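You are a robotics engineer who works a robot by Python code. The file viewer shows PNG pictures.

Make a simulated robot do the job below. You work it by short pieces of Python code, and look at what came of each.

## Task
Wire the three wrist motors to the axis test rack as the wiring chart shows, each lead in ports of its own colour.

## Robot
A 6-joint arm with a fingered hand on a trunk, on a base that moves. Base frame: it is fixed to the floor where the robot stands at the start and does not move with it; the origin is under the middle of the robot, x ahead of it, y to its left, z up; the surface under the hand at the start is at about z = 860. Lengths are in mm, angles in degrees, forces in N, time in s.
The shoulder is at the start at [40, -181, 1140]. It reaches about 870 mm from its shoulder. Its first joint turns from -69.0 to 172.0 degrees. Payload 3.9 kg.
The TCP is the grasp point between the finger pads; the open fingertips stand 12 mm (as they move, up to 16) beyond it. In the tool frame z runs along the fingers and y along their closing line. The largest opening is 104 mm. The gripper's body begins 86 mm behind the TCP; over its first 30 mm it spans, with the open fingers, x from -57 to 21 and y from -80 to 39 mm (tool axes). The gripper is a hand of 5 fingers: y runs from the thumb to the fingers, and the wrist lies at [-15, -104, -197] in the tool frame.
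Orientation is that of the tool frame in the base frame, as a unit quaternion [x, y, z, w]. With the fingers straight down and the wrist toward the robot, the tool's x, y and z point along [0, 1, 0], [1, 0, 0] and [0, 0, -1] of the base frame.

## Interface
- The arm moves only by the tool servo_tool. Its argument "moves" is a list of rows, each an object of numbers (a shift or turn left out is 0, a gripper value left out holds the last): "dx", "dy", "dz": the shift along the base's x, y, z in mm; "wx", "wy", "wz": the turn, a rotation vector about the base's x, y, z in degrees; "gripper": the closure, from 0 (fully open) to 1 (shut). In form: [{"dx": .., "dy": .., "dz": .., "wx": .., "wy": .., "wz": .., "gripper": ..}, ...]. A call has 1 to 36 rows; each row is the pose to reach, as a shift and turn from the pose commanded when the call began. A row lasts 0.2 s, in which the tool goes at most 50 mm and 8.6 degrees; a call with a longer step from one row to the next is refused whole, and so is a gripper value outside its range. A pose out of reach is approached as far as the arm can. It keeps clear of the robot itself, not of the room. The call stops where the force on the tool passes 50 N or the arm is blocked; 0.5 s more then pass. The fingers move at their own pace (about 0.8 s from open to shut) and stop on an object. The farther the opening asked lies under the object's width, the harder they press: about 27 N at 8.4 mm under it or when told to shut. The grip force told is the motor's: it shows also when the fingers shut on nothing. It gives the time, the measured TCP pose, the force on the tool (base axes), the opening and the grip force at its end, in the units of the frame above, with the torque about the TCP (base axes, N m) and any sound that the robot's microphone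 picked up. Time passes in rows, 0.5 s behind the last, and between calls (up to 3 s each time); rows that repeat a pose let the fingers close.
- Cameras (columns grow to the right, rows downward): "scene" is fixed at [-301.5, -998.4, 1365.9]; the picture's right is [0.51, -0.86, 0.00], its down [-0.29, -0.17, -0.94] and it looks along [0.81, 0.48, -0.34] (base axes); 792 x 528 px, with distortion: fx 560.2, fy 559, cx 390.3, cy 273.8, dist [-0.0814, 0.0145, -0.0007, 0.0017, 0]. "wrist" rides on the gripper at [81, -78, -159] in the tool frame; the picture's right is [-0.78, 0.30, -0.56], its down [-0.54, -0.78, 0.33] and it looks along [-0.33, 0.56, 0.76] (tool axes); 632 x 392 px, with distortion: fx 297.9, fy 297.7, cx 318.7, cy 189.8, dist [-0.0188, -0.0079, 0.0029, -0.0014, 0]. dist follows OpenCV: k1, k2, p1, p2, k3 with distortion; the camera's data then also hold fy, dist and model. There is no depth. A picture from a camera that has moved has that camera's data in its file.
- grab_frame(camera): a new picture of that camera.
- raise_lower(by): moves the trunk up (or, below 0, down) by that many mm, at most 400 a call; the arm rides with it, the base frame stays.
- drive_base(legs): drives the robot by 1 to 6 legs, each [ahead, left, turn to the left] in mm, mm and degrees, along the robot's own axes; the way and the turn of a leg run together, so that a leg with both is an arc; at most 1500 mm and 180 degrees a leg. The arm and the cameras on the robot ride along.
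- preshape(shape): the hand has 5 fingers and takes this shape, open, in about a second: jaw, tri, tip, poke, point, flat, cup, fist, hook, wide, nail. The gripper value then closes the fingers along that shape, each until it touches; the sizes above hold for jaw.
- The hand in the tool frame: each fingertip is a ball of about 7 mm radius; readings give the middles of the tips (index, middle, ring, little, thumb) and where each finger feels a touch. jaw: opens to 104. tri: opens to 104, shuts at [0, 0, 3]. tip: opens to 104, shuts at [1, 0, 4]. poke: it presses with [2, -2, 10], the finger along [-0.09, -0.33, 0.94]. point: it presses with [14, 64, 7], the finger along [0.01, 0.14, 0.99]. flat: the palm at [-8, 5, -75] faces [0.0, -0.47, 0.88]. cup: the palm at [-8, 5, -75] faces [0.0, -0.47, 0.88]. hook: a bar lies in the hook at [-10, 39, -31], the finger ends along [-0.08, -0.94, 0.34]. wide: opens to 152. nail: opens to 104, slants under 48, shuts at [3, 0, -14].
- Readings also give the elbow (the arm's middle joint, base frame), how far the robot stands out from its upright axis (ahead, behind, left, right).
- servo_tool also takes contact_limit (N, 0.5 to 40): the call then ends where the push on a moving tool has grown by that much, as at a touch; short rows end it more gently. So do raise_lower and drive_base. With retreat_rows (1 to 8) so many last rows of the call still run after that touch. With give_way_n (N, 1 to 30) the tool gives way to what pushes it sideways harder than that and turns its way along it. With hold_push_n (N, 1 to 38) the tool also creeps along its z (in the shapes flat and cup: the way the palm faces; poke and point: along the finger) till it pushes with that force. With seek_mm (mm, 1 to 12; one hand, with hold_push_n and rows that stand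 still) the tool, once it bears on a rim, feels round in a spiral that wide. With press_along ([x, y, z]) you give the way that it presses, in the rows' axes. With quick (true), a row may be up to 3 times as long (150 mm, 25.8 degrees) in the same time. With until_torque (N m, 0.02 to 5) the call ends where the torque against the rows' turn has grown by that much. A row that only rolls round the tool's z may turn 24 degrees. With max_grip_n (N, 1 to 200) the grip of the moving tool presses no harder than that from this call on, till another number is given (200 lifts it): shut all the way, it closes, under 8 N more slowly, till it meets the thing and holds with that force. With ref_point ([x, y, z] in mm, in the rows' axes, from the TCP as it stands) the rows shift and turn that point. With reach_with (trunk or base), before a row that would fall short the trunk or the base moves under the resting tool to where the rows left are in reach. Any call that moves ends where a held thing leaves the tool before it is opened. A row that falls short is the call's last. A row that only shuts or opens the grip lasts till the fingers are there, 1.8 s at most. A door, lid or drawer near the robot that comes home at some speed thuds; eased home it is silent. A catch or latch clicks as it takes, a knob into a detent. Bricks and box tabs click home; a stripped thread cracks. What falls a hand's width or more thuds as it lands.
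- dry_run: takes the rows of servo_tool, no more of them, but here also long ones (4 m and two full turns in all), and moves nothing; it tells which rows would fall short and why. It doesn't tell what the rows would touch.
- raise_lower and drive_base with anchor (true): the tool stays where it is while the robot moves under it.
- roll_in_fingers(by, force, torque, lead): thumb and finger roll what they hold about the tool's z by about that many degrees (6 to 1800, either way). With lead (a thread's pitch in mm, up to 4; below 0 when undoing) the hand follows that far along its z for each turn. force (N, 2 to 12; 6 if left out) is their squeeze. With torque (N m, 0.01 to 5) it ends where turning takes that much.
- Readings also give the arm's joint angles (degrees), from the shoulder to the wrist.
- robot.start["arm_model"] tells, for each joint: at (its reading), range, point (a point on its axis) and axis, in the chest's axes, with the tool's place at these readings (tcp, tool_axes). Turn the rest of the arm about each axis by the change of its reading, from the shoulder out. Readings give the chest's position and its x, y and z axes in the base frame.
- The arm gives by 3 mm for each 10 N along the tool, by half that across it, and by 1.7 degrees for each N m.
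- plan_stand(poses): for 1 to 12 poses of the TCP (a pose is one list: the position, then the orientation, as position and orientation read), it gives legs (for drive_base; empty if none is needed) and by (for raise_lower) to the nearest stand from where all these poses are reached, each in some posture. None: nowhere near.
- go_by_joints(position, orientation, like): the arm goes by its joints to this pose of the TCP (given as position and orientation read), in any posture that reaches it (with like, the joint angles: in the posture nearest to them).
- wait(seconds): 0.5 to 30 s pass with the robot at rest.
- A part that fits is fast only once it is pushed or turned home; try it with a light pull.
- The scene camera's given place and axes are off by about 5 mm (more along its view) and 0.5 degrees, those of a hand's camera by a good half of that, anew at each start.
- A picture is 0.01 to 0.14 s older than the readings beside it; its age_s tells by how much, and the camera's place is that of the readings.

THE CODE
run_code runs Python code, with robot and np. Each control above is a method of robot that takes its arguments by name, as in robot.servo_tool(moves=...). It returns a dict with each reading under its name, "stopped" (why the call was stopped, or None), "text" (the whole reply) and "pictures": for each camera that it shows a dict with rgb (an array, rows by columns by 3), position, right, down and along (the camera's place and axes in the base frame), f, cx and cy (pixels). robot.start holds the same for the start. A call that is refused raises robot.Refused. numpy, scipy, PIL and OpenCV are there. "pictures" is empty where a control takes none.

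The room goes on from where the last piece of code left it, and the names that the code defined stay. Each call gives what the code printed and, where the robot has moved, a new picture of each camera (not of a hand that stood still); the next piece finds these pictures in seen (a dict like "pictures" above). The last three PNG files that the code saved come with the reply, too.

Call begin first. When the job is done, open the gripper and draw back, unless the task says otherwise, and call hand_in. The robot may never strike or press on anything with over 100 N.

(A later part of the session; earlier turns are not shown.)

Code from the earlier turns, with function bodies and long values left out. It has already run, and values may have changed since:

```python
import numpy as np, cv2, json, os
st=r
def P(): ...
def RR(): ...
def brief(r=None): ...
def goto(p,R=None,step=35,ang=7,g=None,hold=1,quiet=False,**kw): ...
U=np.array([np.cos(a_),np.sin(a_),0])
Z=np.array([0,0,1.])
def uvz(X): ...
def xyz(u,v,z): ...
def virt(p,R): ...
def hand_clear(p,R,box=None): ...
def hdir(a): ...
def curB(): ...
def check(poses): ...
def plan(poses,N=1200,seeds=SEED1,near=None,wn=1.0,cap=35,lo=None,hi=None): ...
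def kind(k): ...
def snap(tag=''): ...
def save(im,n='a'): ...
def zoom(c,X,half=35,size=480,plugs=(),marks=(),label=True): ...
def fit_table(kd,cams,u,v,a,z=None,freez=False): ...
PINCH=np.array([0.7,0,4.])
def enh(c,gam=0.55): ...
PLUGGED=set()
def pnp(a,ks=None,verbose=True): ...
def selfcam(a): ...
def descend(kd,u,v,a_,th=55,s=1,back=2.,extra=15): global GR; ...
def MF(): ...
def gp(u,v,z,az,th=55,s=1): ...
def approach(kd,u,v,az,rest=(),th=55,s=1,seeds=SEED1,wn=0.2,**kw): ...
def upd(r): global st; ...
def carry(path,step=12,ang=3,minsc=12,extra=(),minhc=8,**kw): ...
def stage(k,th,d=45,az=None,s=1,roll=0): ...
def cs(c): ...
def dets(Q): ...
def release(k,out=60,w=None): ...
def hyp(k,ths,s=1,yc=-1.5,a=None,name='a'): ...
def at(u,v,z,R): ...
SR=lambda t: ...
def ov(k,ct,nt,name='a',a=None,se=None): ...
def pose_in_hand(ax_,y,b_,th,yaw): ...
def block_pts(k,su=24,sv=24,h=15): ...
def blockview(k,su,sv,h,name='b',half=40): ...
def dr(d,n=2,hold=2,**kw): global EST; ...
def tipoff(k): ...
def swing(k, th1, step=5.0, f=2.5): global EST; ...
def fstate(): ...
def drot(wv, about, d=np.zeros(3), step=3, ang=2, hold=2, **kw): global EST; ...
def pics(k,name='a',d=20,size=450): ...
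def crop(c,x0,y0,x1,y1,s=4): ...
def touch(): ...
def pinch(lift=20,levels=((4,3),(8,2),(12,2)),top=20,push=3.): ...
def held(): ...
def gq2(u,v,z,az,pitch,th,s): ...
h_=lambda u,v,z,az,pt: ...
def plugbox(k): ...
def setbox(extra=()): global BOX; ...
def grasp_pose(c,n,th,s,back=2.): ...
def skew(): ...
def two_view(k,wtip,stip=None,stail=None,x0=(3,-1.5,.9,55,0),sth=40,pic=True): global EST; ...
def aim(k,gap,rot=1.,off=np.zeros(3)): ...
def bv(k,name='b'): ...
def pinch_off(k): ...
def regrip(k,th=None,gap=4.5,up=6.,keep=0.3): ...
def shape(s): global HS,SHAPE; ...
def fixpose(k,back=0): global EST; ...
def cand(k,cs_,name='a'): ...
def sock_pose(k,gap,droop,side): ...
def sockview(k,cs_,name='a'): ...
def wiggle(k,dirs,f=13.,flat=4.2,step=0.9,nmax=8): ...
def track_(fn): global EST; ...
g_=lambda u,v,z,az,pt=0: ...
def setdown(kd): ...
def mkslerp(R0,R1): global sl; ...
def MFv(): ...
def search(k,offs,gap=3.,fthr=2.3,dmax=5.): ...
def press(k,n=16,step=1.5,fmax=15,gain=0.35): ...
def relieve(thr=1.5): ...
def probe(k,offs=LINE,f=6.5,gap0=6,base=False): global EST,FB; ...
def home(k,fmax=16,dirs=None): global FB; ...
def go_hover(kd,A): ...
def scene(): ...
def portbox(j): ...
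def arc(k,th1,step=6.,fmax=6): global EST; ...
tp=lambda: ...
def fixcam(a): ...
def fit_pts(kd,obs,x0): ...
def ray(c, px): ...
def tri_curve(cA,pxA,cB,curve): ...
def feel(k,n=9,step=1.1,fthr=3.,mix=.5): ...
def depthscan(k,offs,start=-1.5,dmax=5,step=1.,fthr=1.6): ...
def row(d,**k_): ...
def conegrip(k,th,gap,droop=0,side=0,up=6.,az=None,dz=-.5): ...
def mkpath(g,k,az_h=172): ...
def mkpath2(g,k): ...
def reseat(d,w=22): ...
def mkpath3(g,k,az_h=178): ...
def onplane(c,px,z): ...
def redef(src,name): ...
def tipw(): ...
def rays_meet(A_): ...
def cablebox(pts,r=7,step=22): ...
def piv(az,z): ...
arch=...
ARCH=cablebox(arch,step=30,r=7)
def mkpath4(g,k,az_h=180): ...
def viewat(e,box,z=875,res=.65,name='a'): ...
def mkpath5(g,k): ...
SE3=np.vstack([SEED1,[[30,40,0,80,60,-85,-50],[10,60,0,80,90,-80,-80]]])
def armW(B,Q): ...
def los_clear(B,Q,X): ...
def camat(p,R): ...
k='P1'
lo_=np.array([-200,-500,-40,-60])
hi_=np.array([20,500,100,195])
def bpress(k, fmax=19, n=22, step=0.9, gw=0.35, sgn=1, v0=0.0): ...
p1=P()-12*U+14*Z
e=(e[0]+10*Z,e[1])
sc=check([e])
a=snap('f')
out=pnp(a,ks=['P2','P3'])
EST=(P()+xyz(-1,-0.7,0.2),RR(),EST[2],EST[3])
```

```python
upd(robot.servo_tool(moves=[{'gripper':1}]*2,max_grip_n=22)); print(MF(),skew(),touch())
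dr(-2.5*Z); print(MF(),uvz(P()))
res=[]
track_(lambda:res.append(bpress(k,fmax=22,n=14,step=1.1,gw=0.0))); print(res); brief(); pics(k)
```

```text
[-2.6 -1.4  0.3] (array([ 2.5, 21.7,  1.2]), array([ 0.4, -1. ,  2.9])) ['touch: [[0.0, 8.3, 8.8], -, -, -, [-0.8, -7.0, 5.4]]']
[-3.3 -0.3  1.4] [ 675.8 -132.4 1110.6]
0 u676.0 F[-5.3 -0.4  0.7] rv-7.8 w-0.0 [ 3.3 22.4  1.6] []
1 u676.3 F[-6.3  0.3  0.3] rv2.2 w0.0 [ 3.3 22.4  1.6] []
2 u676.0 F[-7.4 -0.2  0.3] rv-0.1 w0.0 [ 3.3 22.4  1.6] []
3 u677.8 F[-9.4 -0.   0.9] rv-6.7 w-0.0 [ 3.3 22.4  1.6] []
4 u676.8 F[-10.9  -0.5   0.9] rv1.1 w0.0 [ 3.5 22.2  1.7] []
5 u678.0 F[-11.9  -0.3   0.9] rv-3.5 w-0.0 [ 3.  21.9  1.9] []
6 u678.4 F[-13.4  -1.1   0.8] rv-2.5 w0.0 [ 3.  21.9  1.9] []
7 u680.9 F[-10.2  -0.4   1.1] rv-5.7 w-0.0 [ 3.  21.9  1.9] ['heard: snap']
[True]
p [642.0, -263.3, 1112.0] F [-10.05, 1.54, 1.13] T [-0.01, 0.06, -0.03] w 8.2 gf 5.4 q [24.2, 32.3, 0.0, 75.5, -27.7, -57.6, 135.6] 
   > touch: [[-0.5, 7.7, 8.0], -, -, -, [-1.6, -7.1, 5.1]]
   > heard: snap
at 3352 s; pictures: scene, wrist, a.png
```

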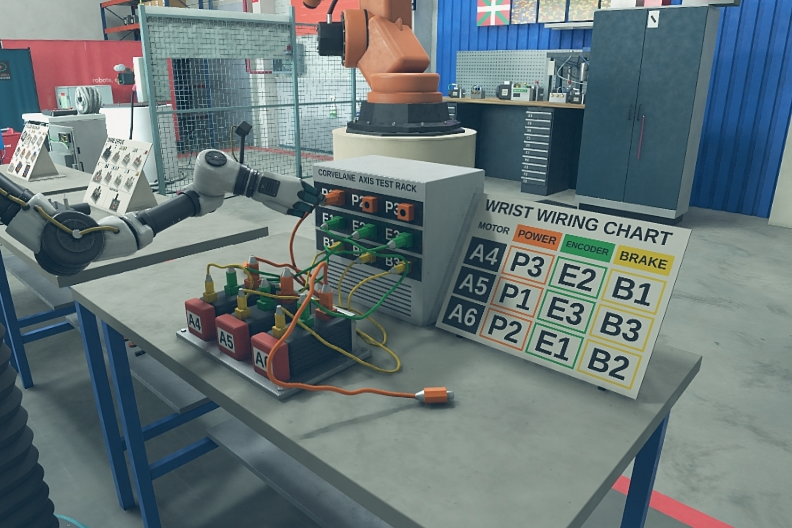

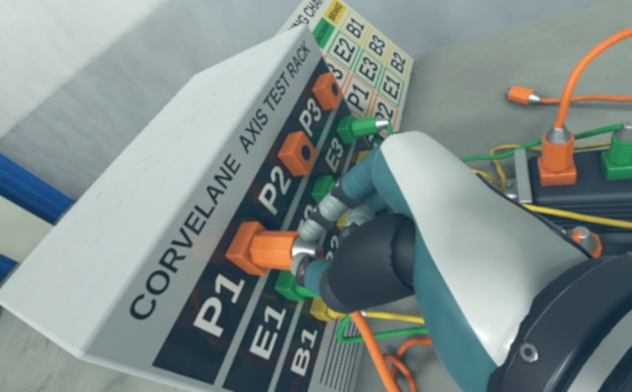

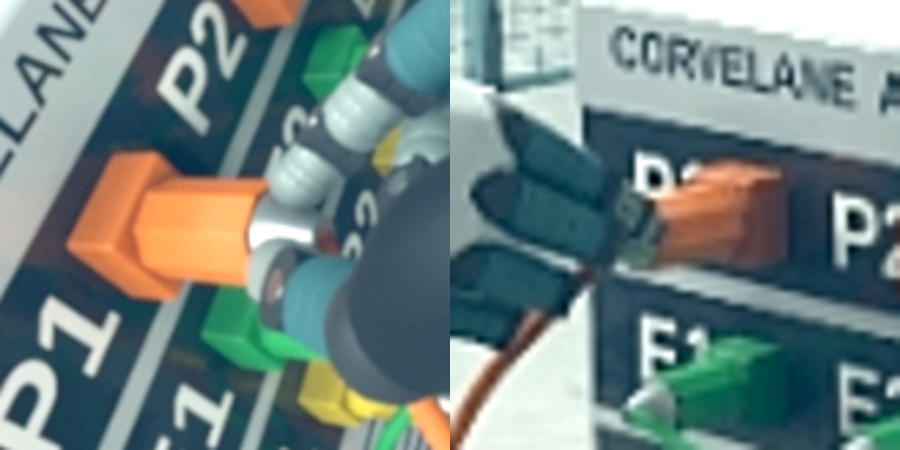

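```python
release(k); setbox(); print(len(PLUGGED))
```

```text
[-0.6 -0.2 -0. ] []
p [586.6, -252.1, 1136.0] F [-0.15, -0.14, -0.16] T [-0.01, 0.0, -0.01] w 42.9 gf 0.0 q [11.7, 40.1, 0.0, 94.7, -20.5, -68.5, 138.2] 
16
at 3359 s; pictures: scene, wrist, a.png
```

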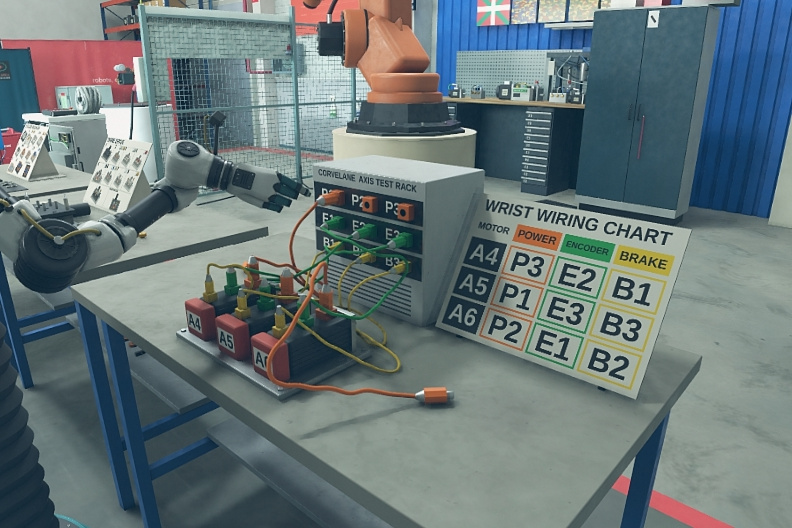

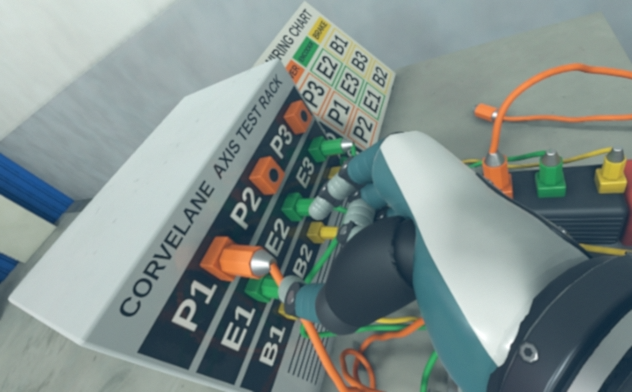

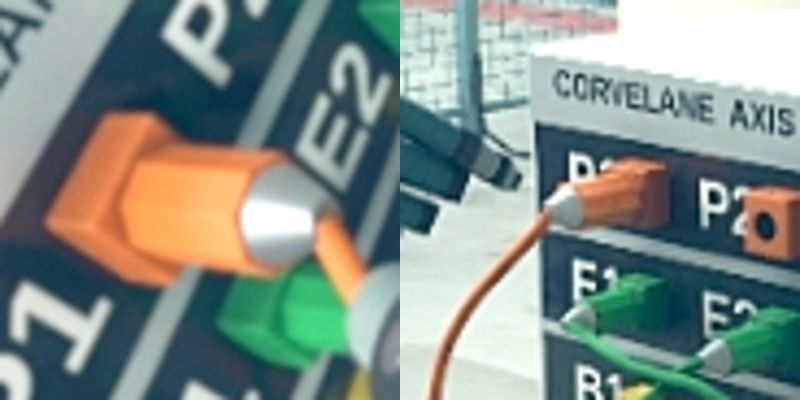

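```python
k='P2'
s_=scene(); 
r2=fit_table('P',[s_],538,-570,-43); print(r2)
print(np.round(arch) if 'arch' in globals() else None)
setbox(ARCH)
for s in (1,-1):
    for th in (50,60,70,80,90):
        g=gp(535,-567,873,-43,th,s)
        e=stage('P2',th,-10,s=s)
        print(s,th,'grasp clear (loop only)',np.round(hand_clear(g[0],g[1],np.array(ARCH)),0),'port clear',np.round(hand_clear(*e),0))
```

```text
(array([ 537.9, -564.7,  -41.9,  873.1]), (array([ 418. , -658.4,  873.1]), array([ 0.6, -0.8,  0. ])))
[[ 525 -321 1011]
 [ 520 -328 1042]
 [ 495 -345 1052]
 [ 438 -364 1027]
 [ 392 -365  992]
 [ 335 -409  969]
 [ 333 -419  924]
 [ 447 -483  880]]
1 50 grasp clear (loop only) [-2. 21.] port clear [29.  4.]
1 60 grasp clear (loop only) [17. 21.] port clear [26.  4.]
1 70 grasp clear (loop only) [45. 21.] port clear [23.  4.]
1 80 grasp clear (loop only) [72. 13.] port clear [19.  4.]
1 90 grasp clear (loop only) [81. 13.] port clear [16.  4.]
-1 50 grasp clear (loop only) [47. 22.] port clear [29. 12.]
-1 60 grasp clear (loop only) [71. 22.] port clear [17. 12.]
-1 70 grasp clear (loop only) [98.  6.] port clear [ 5. 12.]
-1 80 grasp clear (loop only) [111.   6.] port clear [-5. 12.]
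-1 90 grasp clear (loop only) [121.   5.] port clear [-15.  12.]
at 3359 s; pictures: none, as the robot has not moved
```

```python
O2=(538,-566,-42)
for th in (65,75,85):
    print('th',th)
    try:
        A=approach('P',O2[0],O2[1],O2[2],rest=[gp(O2[0],O2[1],930,O2[2],th,1)],th=th,s=1,N=2500,seeds=SE3)
    except Exception as ex: print(ex)
    plan([stage('P2',th,35),stage('P2',th,-10)],N=1500,seeds=SE3,wn=0.02)
```

```text
th 65
hand clear [19.  0.]
stand [-67.3 -68.1  20.7 -16.5] score 18.9 q0 [-19.7 124.3   0.   63.  -90.7  89.8 -37.1] q1 [-31.1 122.4   0.   64.7 -88.9  80.3 -29.2]
stand [ 20.  277.4  82.7  50.5] score 33.8 q0 [136.  111.9   0.   63.3 -43.9 -80.4  32.6] q1 [128.9 113.2   0.   51.8 -41.2 -77.2  42.3]
th 75
hand clear [20.  0.]
stand [  18.9 -514.8   54.5   52.9] score 16.0 q0 [  -9.6  122.4    0.   122.6  122.8  -99.  -139.5] q1 [ -27.2  124.1    0.   121.7  116.4  -83.  -138.5]
stand [ 19.7 223.3  89.   71.6] score 32.1 q0 [137.  113.    0.   63.7 -54.6 -82.8  31.8] q1 [128.9 114.9   0.   51.5 -50.5 -81.5  42.1]
th 85
hand clear [21.  0.]
stand [ 17.8  28.2  13.1 -31.7] score 19.8 q0 [-20.  124.9   0.   70.6 100.5 -94.5 133.6] q1 [-27.8 121.    0.   75.1  98.8 -85.7 141. ]
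stand [ 14.3 191.4  92.7 106.8] score 30.7 q0 [138.9 113.5   0.   59.2 -65.1 -82.3  33.5] q1 [128.2 116.3   0.   45.1 -58.4 -83.   44.8]
at 3359 s; pictures: none, as the robot has not moved
```

```python
for th in (45,52,60):
    print('th',th)
    try:
        A=approach('P',O2[0],O2[1],O2[2],rest=[gp(O2[0],O2[1],930,O2[2],th,-1)],th=th,s=-1,N=2500,seeds=SE3)
    except Exception as ex: print(ex)
    plan([stage('P2',th,35,s=-1),stage('P2',th,-10,s=-1)],N=1500,seeds=SE3,wn=0.02)
    plan([gp(O2[0],O2[1],873,O2[2],th,-1),gp(O2[0],O2[1],1000,O2[2],th,-1),gp(600,-450,1120,-15,th,-1),stage('P2',th,35,s=-1),stage('P2',th,-10,s=-1)],N=1500,seeds=SE3,wn=0.02)
```

```text
th 45
hand clear [14.  4.]
stand [  6.2  27.1 -10.6  40.1] score 47.2 q0 [  47.9   49.9    0.    62.7 -109.4   67.8   83.7] q1 [  38.4   47.2    0.    59.3 -104.8   57.8   75.8]
stand [-126.4 -381.4   53.5  195. ] score 54.3 q0 [ 27.3  43.5   0.   88.3  37.4 -60.7 -52.7] q1 [ 37.1  41.2   0.   74.1  39.5 -59.  -63.3]
stand [-125.2 -352.7   32.6  194.4] score 35.0 q0 [ -6.   33.3   0.   86.1  -5.5 -34.2  -9.8] q1 [ 59.9  12.9   0.   50.   28.6 -58.7 -83.6]
th 52
hand clear [16.  4.]
stand [ -66.4 -133.7    2.9  164. ] score 49.6 q0 [ 24.   38.7   0.   93.   43.  -64.7 -56.1] q1 [ 20.1  33.3   0.   83.7  41.5 -53.8 -63.7]
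stand [-106.3 -478.4   63.4  195. ] score 49.3 q0 [ 28.7  46.2   0.   85.8  36.5 -65.3 -42.6] q1 [ 38.2  44.3   0.   71.6  37.8 -63.2 -53.1]
stand [-102.2 -213.2   20.6  195. ] score 35.4 q0 [  0.5  40.2   0.   81.   32.1 -33.1 -41.4] q1 [ 63.5  12.9   0.   47.2  37.6 -70.3 -90.8]
th 60
hand clear [18.  4.]
stand [ 18.  -89.2  -2.3 187.9] score 48.4 q0 [ 17.5  46.3   0.   95.6  57.8 -65.9 -56.5] q1 [ 15.   38.9   0.   85.8  54.9 -58.  -66.4]
stand [ -80.2 -478.3   64.3  195. ] score 44.5 q0 [ 27.3  50.    0.   88.8  44.  -70.5 -36.7] q1 [ 37.   47.3   0.   74.8  44.  -69.8 -47.5]
stand [ -85.2 -358.8   29.   192.9] score 28.2 q0 [ -5.8  36.    0.   95.3  18.  -44.9 -18.4] q1 [ 68.4   8.2   0.   40.3  28.5 -69.6 -77.6]
at 3359 s; pictures: none, as the robot has not moved
```

```python
OA=cablebox([(676,-134,1106),(640,-134,1070),(620,-134,1020),(625,-130,960)])
setbox(ARCH+OA)
p1=P()-30*U+90*Z
sc=check([(p1,RR())])
if sc[0]>5: goto(p1,RR())
A=approach('P',O2[0],O2[1],O2[2],rest=[gp(O2[0],O2[1],930,O2[2],52,-1)],th=52,s=-1,N=2500,seeds=SE3)
print(A[0],A[1],A[2])
```

```text
path score 29.0 endq [  9.6  54.2   0.  108.3  -7.  -81.5 139.8] hand clear [70.  0.]
p [557.4, -247.2, 1225.1] F [-0.2, 0.2, -1.3] T [-0.01, 0.02, -0.03] w 42.9 gf 0.0 q [11.0, 52.6, 0.0, 108.9, -8.2, -82.4, 137.8] 
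hand clear [16.  4.]
stand [-59.5 -87.5   3.1 126.1] score 48.6 q0 [ 25.4  48.6   0.   91.8  52.9 -64.3 -56.5] q1 [ 20.4  42.6   0.   84.6  50.7 -54.7 -63.5]
[-59.5 -87.5   3.1 126.1] [ 25.4  48.6   0.   91.8  52.9 -64.3 -56.5] 48.60851982178504
at 3360 s; pictures: scene, wrist
```

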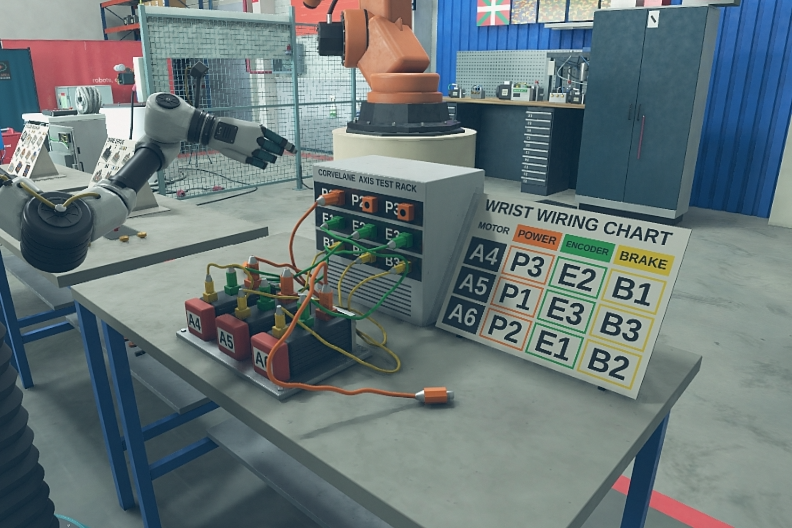

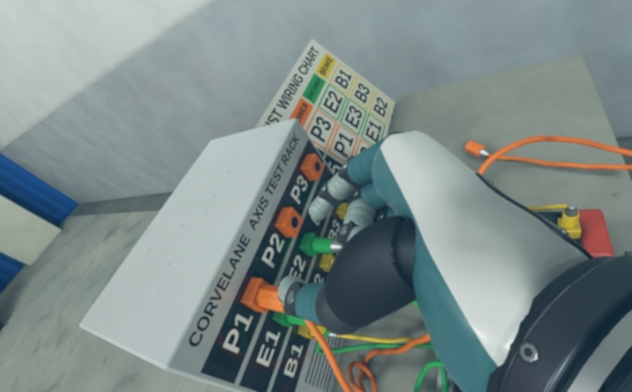

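```python
go_hover('P',A); brief(); print(curB(), uvz(np.array(st['elbow'])))
```

```text
repose clear 115 ['D', 'H', 'J', 'T']
  q err 0.9
p [417.2, -656.5, 1025.9] F [0.38, -0.11, 0.04] T [0.02, 0.0, 0.02] w 42.9 gf 0.0 q [26.3, 47.3, 0.0, 92.4, 51.3, -65.9, -55.8] 
base [-63.4 -85.5   2.6 125.3]
path score 49.4 endq [ 10.7  43.6   0.   90.1  50.  -48.7 -60.3] hand clear [35.  4.]
p [380.6, -639.8, 895.2] F [0.22, 0.12, -0.42] T [0.0, -0.04, 0.02] w 46.4 gf 0.0 q [8.9, 44.3, 0.0, 92.3, 48.4, -48.4, -57.6] 
[-63.4 -85.5   2.6 125.3] [  36.2 -494.9 1038.8]
at 3381 s; pictures: scene, wrist
```

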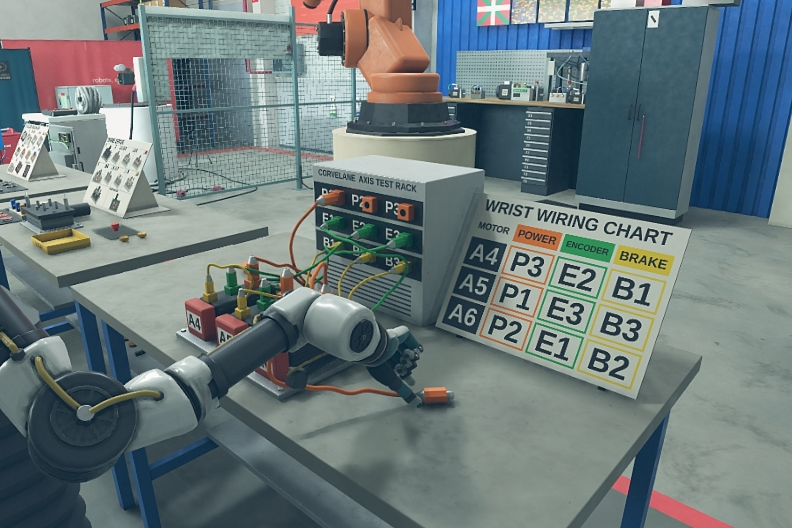

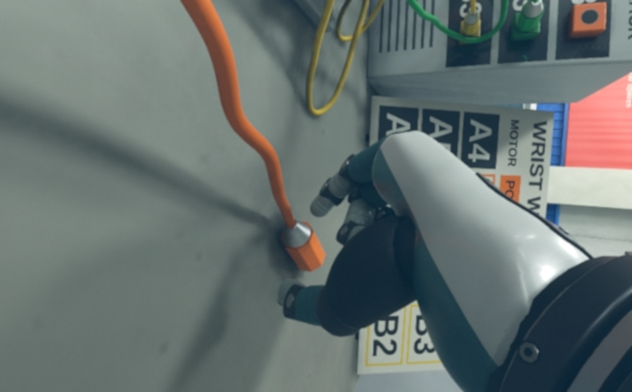

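```python
a=snap('h'); s_=scene()
c=selfcam(a) if selfcam.__code__.co_argcount else a
r=fit_table('P',[c],*O2); print(r)
r_=fit_table('P',[s_],*O2); print(r_)
cc,nn=r[1]
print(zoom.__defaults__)
t1=zoom(c,cc,45,450,plugs=[('P',cc,nn)]); t2=zoom(s_,cc,45,450,plugs=[('P',cc,nn)])
save(np.hstack([t1,t2]),'a')
print(uvz(P()))
```

```text
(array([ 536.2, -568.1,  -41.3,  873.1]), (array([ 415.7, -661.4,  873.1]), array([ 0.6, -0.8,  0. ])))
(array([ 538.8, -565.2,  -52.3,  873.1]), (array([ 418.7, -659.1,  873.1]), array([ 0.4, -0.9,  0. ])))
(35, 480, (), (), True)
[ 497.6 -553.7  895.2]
at 3381 s; pictures: a.png
```

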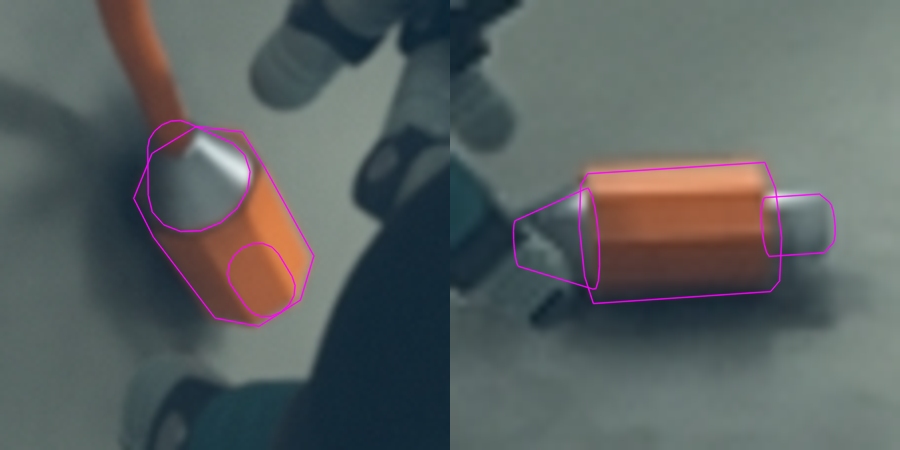

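```python
r=fit_table('P',[c,s_],*O2); print(r)
rows=[]
for az_ in (-41,-45,-49):
    cc=xyz(r[0][0],r[0][1],873.1); nn=hdir(az_)
    rows.append(np.vstack([enh(zoom(c,xyz(536,-567,873),38,400,plugs=[('P',cc,nn)])) if False else zoom(c,xyz(536,-567,873),38,400,plugs=[('P',cc,nn)]),zoom(s_,xyz(536,-567,873),38,400,plugs=[('P',cc,nn)])]))
save(np.hstack(rows),'a')
```

```text
(array([ 536. , -567.9,  -41.2,  873.1]), (array([ 415.5, -661.2,  873.1]), array([ 0.6, -0.8,  0. ])))
at 3381 s; pictures: a.png
```

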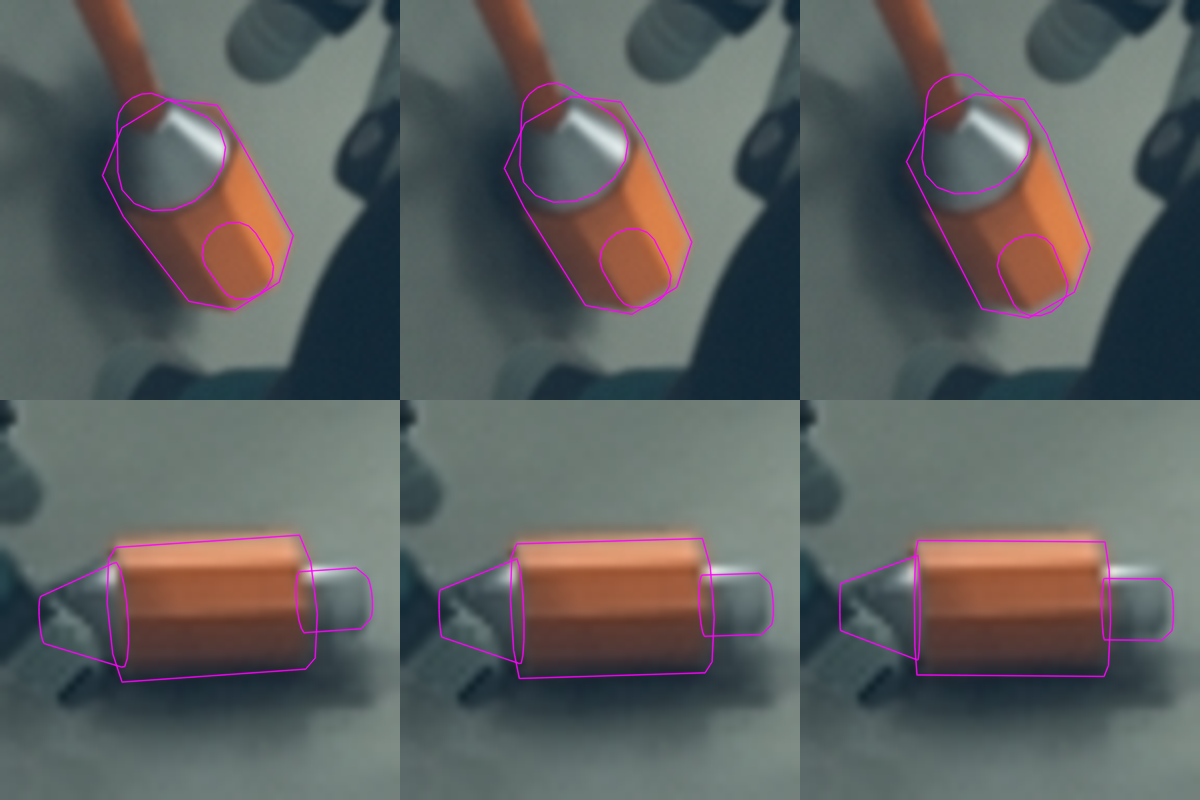

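```python
descend('P',536,-567.8,-43,th=52,s=-1,back=4.5,extra=13); brief(); print(uvz(P()))
s_=scene(); a=snap('h')
save(np.hstack([zoom(selfcam(a),GR['c'],40,450,plugs=[('P',GR['c'],GR['n'])]),zoom(s_,GR['c'],40,450,plugs=[('P',GR['c'],GR['n'])])]),'b')
```

```text
plug [ 536.2 -568.1  -41.3  873.1]
plug [ 535.3 -567.7  -40.7  873.1]
p [412.9, -656.9, 883.2] F [0.14, 0.08, -0.11] T [-0.03, -0.01, 0.01] w 34.2 gf 0.2 q [19.7, 38.6, 0.0, 80.4, 48.3, -52.5, -68.8] 
[ 532.6 -564.2  883.2]
at 3384 s; pictures: scene, wrist, a.png, b.png
```

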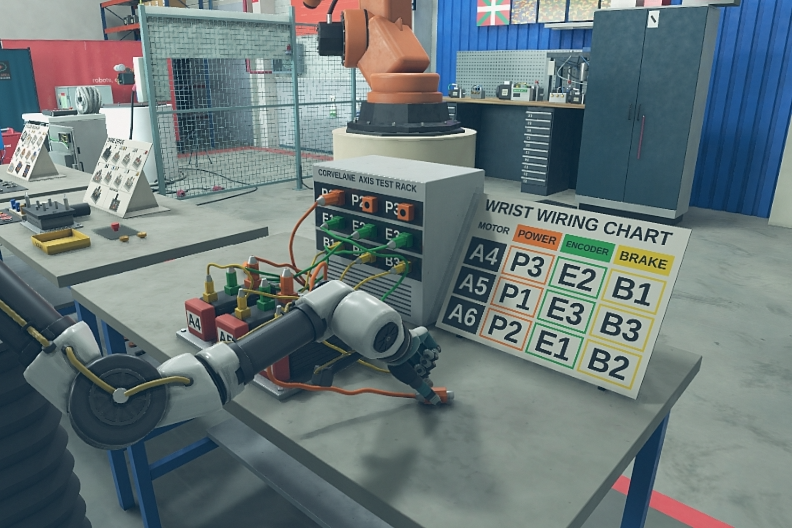

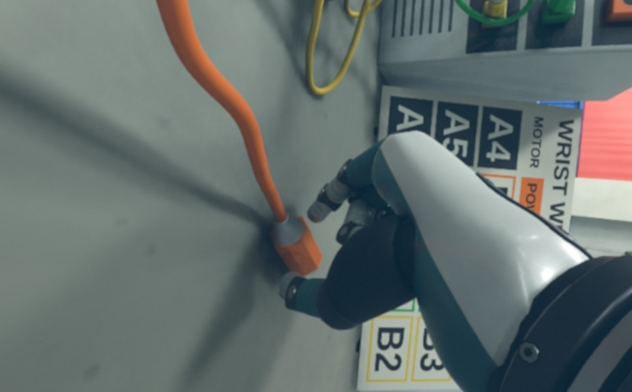

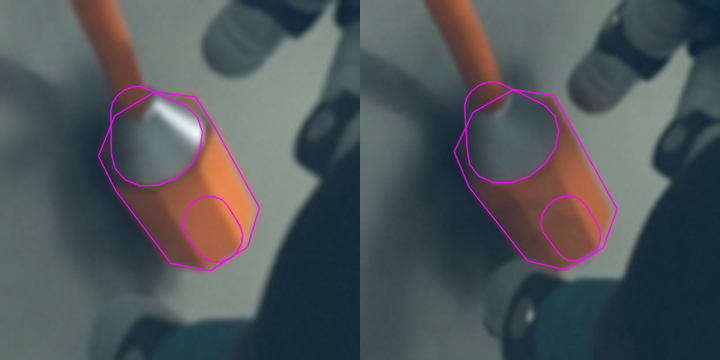

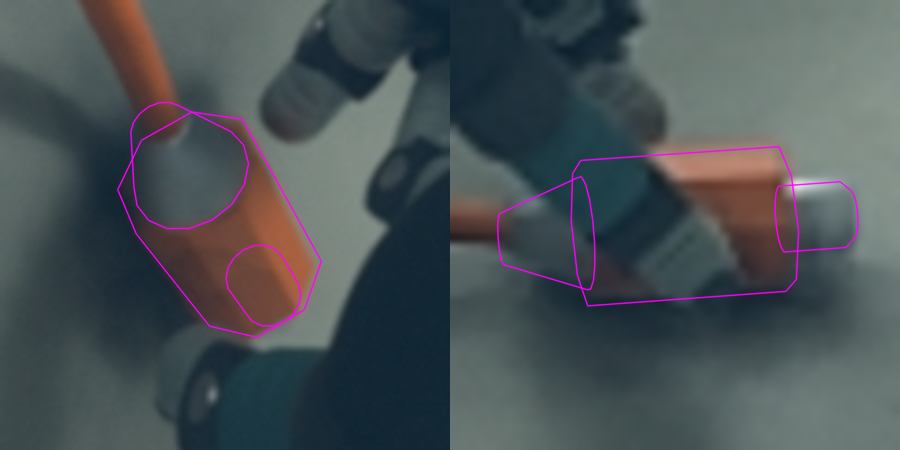

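```python
pinch(lift=15,top=14,push=0,up=2.5); brief()
```

```text
touch z [868.9 915.  871.1] [] [0.0, -0.3, 1.2]
4 17.7 3.9 875.6 [-0.2 34.9  1.5] [ 0.1 -0.7  3.2]
8 17.8 7.7 875.6 [-0.2 34.   1. ] [ 0.1 -0.2  3.5]
12 16.9 12.3 875.7 [-0.6 33.3  1. ] [0.3 0.2 3.5]
13.0 17.0 13.0 877.5 [ 0.6 32.4  1.1] [ 0.9 -0.3  3.6]
14 16.6 14.2 877.5 [-0.2 33.4  1. ] [0.5 0.2 3.5]
[-0.2 33.4  1. ] [0.5 0.2 3.5]
p [411.0, -654.8, 891.6] F [0.25, 0.1, -0.06] T [0.01, -0.02, 0.0] w 16.6 gf 14.3 q [19.2, 39.5, 0.0, 82.2, 48.3, -53.3, -67.3] 
   > touch: [[-0.6, 13.7, 4.0], -, -, -, [-0.1, -10.8, 2.7]]
in hand [10.9  0.   1.  52.  -7.3]
['touch: [[-0.5, 12.3, 3.5], -, -, -, [0.4, -10.9, 3.4]]'] 16.6 14.1
p [411.1, -654.6, 891.5] F [0.12, -0.02, -0.17] T [-0.02, 0.02, 0.02] w 16.6 gf 14.1 q [19.2, 39.5, 0.0, 82.2, 48.3, -53.3, -67.3] 
   > touch: [[-0.5, 12.3, 3.5], -, -, -, [0.4, -10.9, 3.4]]
at 3398 s; pictures: scene, wrist, a.png
```

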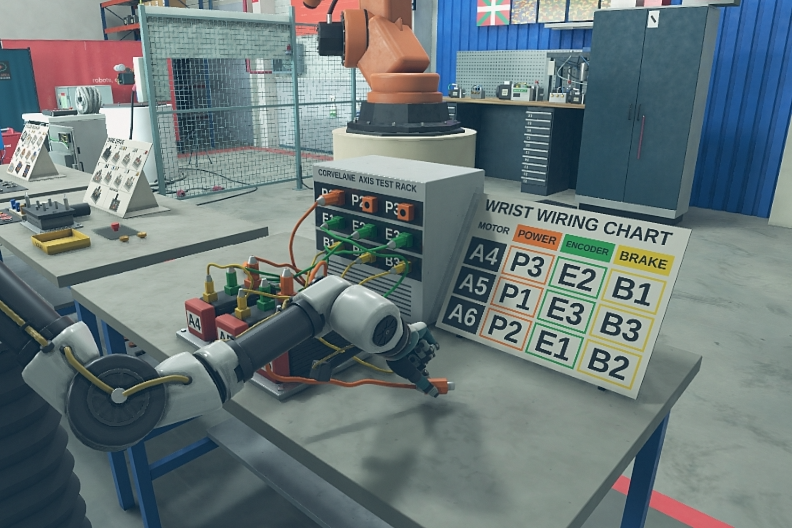

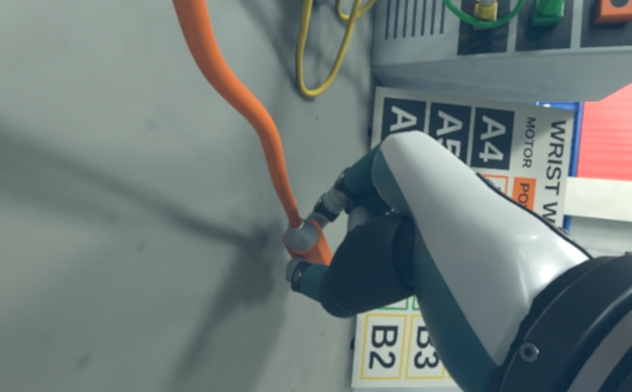

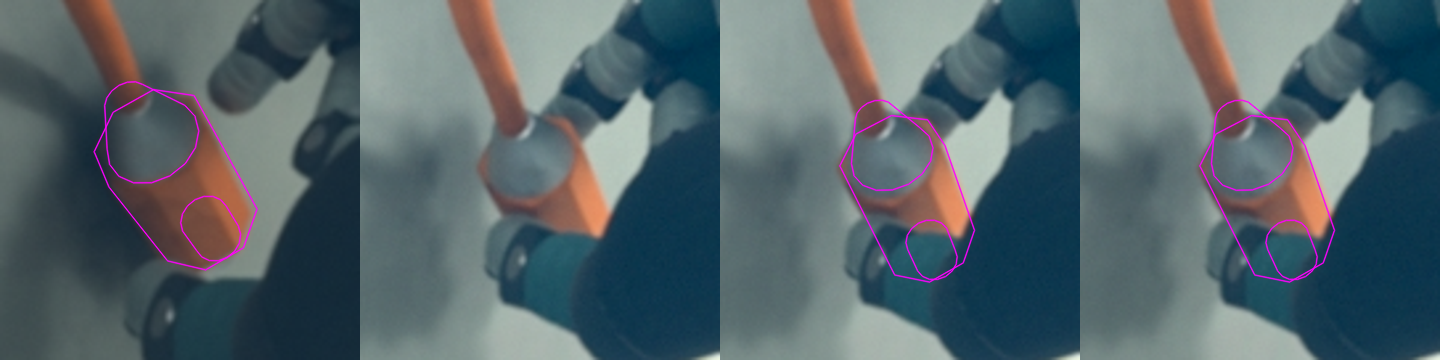

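```python
def pih(x,s=-1):
    ax,y,b,th,yw=x; t=np.radians(th); w=np.radians(yw)
    n=np.cos(w)*np.array([s*np.sin(t),0,np.cos(t)])+np.sin(w)*np.array([0,1.,0])
    bb=np.array([s*np.cos(t),0,-np.sin(t)])
    return PINCH+ax*n+y*np.array([0,1.,0])+b*bb, n
def cand2(xs,s=-1,p=None,R=None,name='a',half=40,size=440):
    a=snap('c'); s_=scene(); p=P() if p is None else p; R=RR() if R is None else R
    cw_=virt(a,p,R) if False else selfcam(a)
    cols=[]
    for x in [None]+list(xs):
        pl=[];pl2=[]
        if x is not None:
            ct,nt=pih(x,s); pl=[('P',P()+RR()@ct,RR()@nt)]; pl2=[('P',p+R@ct,R@nt)]
        X=P()+RR()@PINCH
        cols.append(np.vstack([zoom(cw_,X,half,size,plugs=pl),zoom(s_,X,half+5,size,plugs=pl2)]))
    save(np.hstack(cols),name)
print(PINCH)
cand2([(4.5,0.5,0,52,0),(7,0.5,-1,55,-3)])
```

```text
[0.7 0.  4. ]
at 3398 s; pictures: a.png
```

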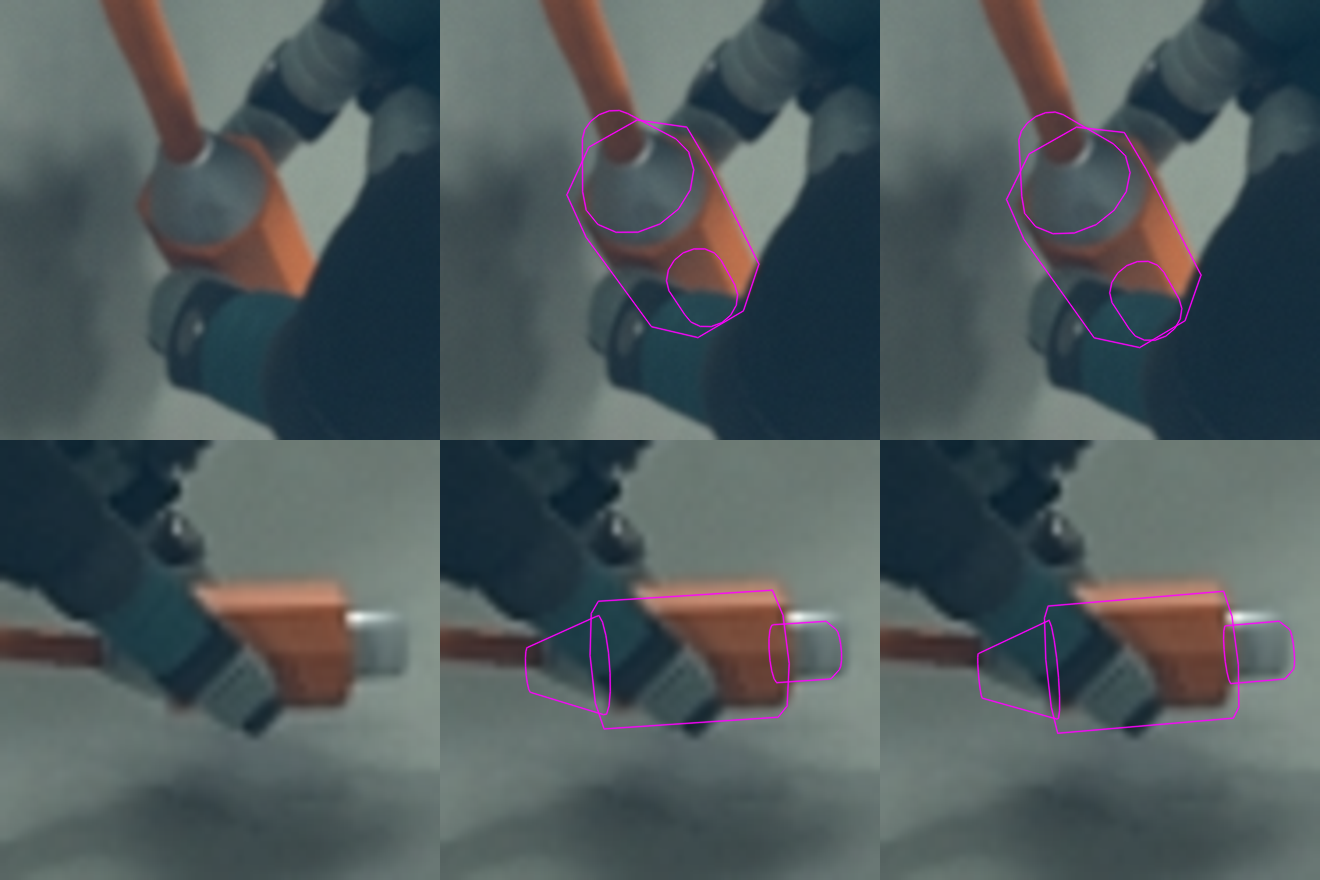

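```python
setbox(OA+cablebox([(525,-321,1011),(520,-328,1042),(495,-345,1052)]))
path=[gp(532,-562,930,-42,52,-1),gp(560,-490,1040,-25,52,-1),gp(610,-370,1135,-8,52,-1),stage(k,52,40,s=-1)]
r=carry(path,extra=[stage(k,52,-12,s=-1)],minsc=16,thr=22,minhc=5)
print(r); brief(); print(curB())
```

```text
p [590.3, -354.9, 1110.0] F [-0.32, -0.45, -0.37] T [0.0, 0.02, 0.05] w 16.7 gf 14.3 q [60.8, 6.0, 0.0, 71.6, 40.6, -92.1, -87.8] 
   > touch: [[-0.2, 12.0, 3.5], -, -, -, [0.0, -11.8, 2.9]]
True
p [590.3, -354.9, 1110.0] F [-0.32, -0.45, -0.37] T [0.0, 0.02, 0.05] w 16.7 gf 14.3 q [60.8, 6.0, 0.0, 71.6, 40.6, -92.1, -87.8] 
   > touch: [[-0.2, 12.0, 3.5], -, -, -, [0.0, -11.8, 2.9]]
[-63.4 -85.5   2.6 126. ]
at 3409 s; pictures: scene, wrist
```

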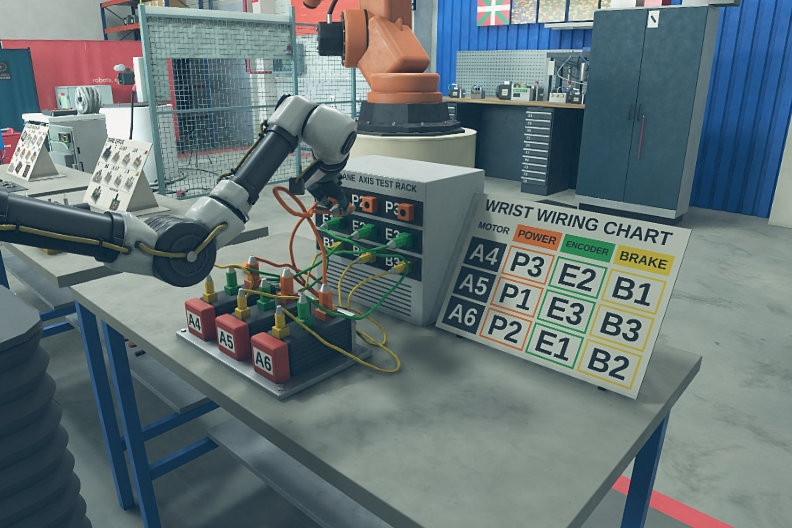

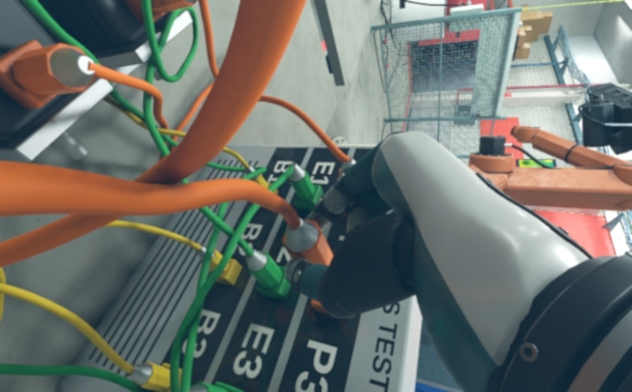

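```python
a=snap('c'); s_=scene()
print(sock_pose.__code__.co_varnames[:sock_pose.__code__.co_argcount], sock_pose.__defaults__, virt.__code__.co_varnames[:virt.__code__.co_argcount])
cw_=selfcam(a)
tiles=[]
for kk in ['E2','E1','B2','B3']:
    c_,n_=sock_pose(kk,0,0,0)
    tiles.append(zoom(cw_,c_,40,330,plugs=[(kind(kk),c_,n_)]))
save(np.hstack(tiles),'b')
cand2([(6.5,0.5,1,50,-2),(6.5,0.5,0,56,-2)])
```

```text
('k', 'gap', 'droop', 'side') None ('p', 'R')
at 3409 s; pictures: b.png, a.png
```

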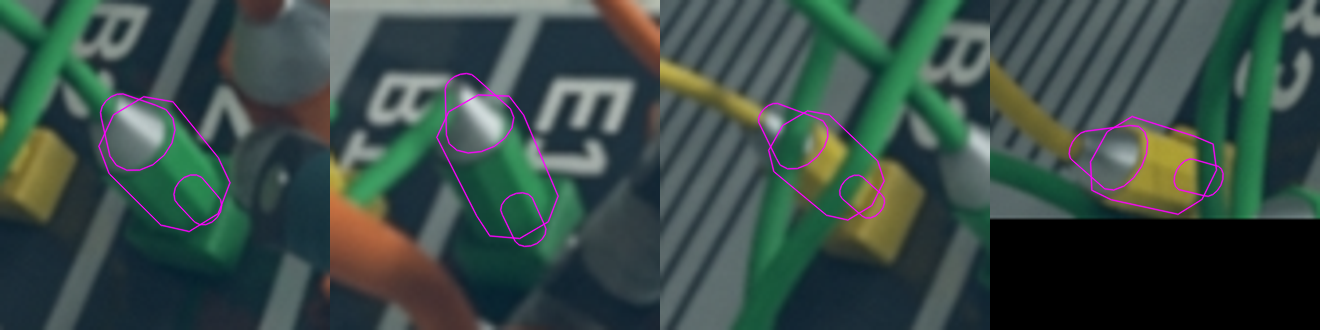

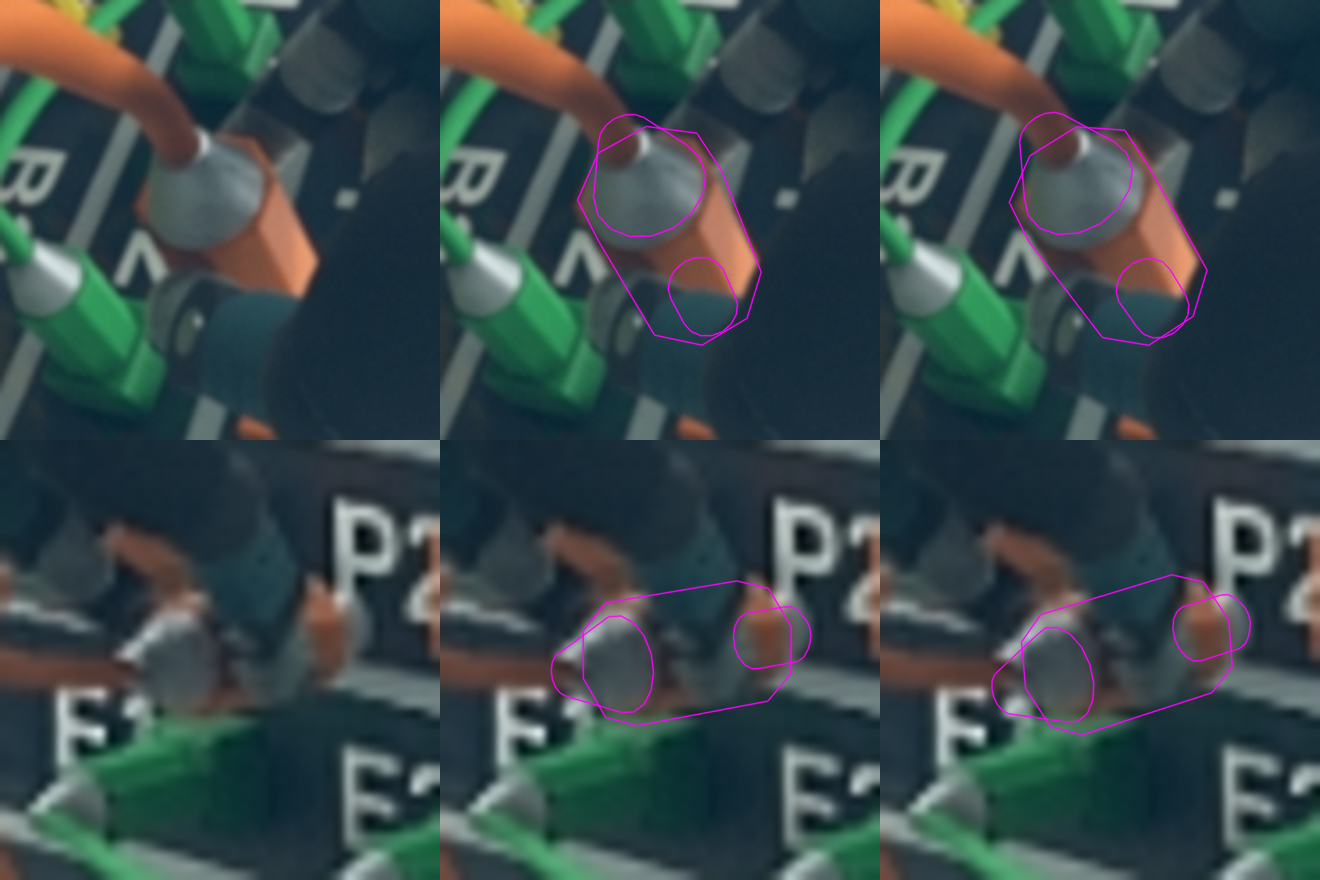

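```python
cand2([(6.5,0.2,1.2,50,1),(6.5,0.3,1.5,49,3.5)],half=30)
```

```text
at 3409 s; pictures: a.png
```

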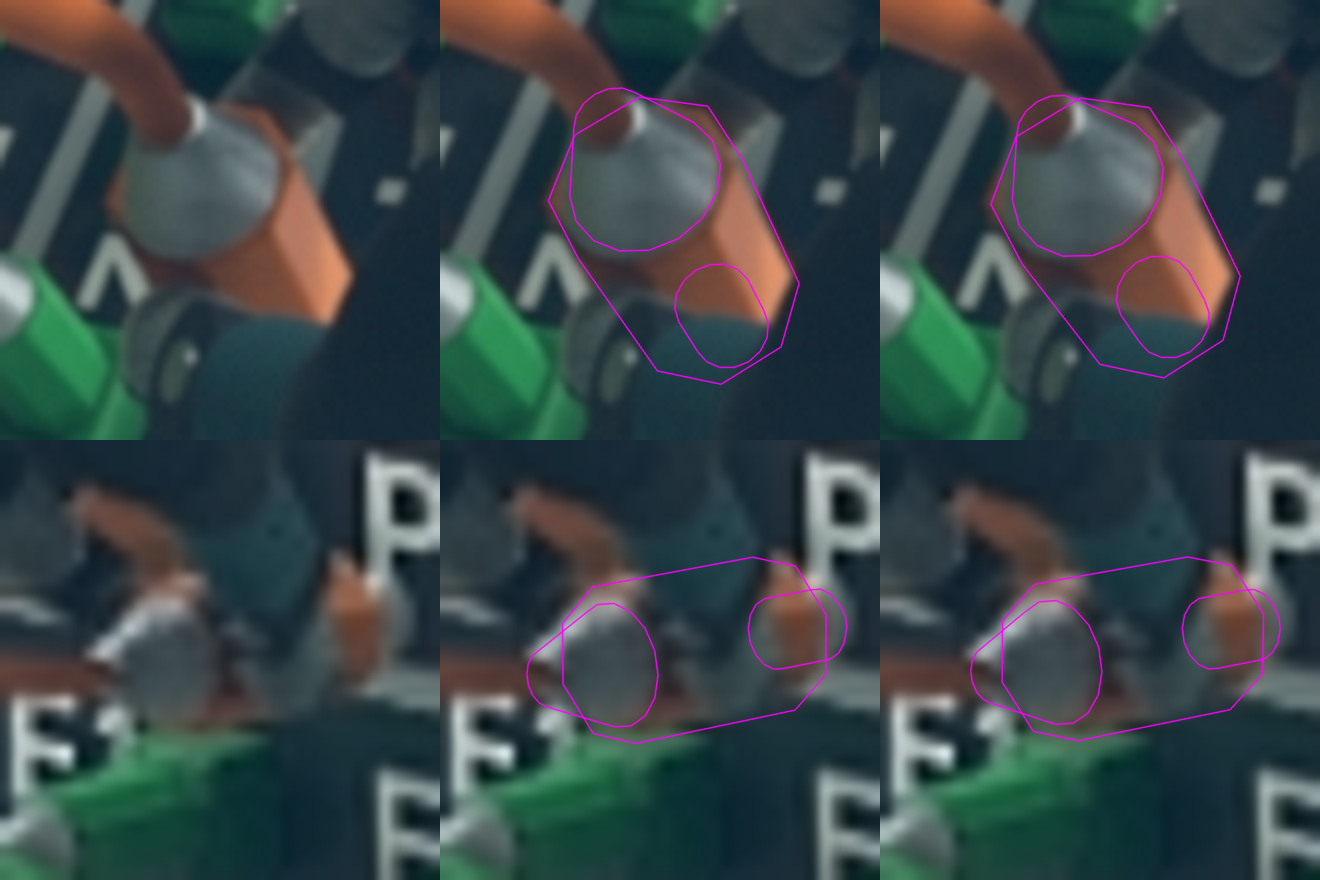

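```python
ct,nt=pih((6.5,0.2,1.5,50,1.5))
EST=(P(),RR(),ct,nt)
aim(k,7); upd(robot.wait(seconds=0.5)); bv(k); brief()
```

```text
aim rot [-0.  -1.9 -1.7] shift [31.5 -0.9 -0.4]
p [621.3, -361.5, 1108.0] F [-0.47, -0.46, -0.31] T [-0.04, 0.0, 0.04] w 16.7 gf 14.3 q [64.9, 4.9, 0.0, 61.7, 38.2, -85.3, -91.5] 
   > touch: [[-0.1, 11.9, 4.5], -, -, -, [0.2, -12.1, 2.5]]
at 3412 s; pictures: scene, wrist, b.png
```

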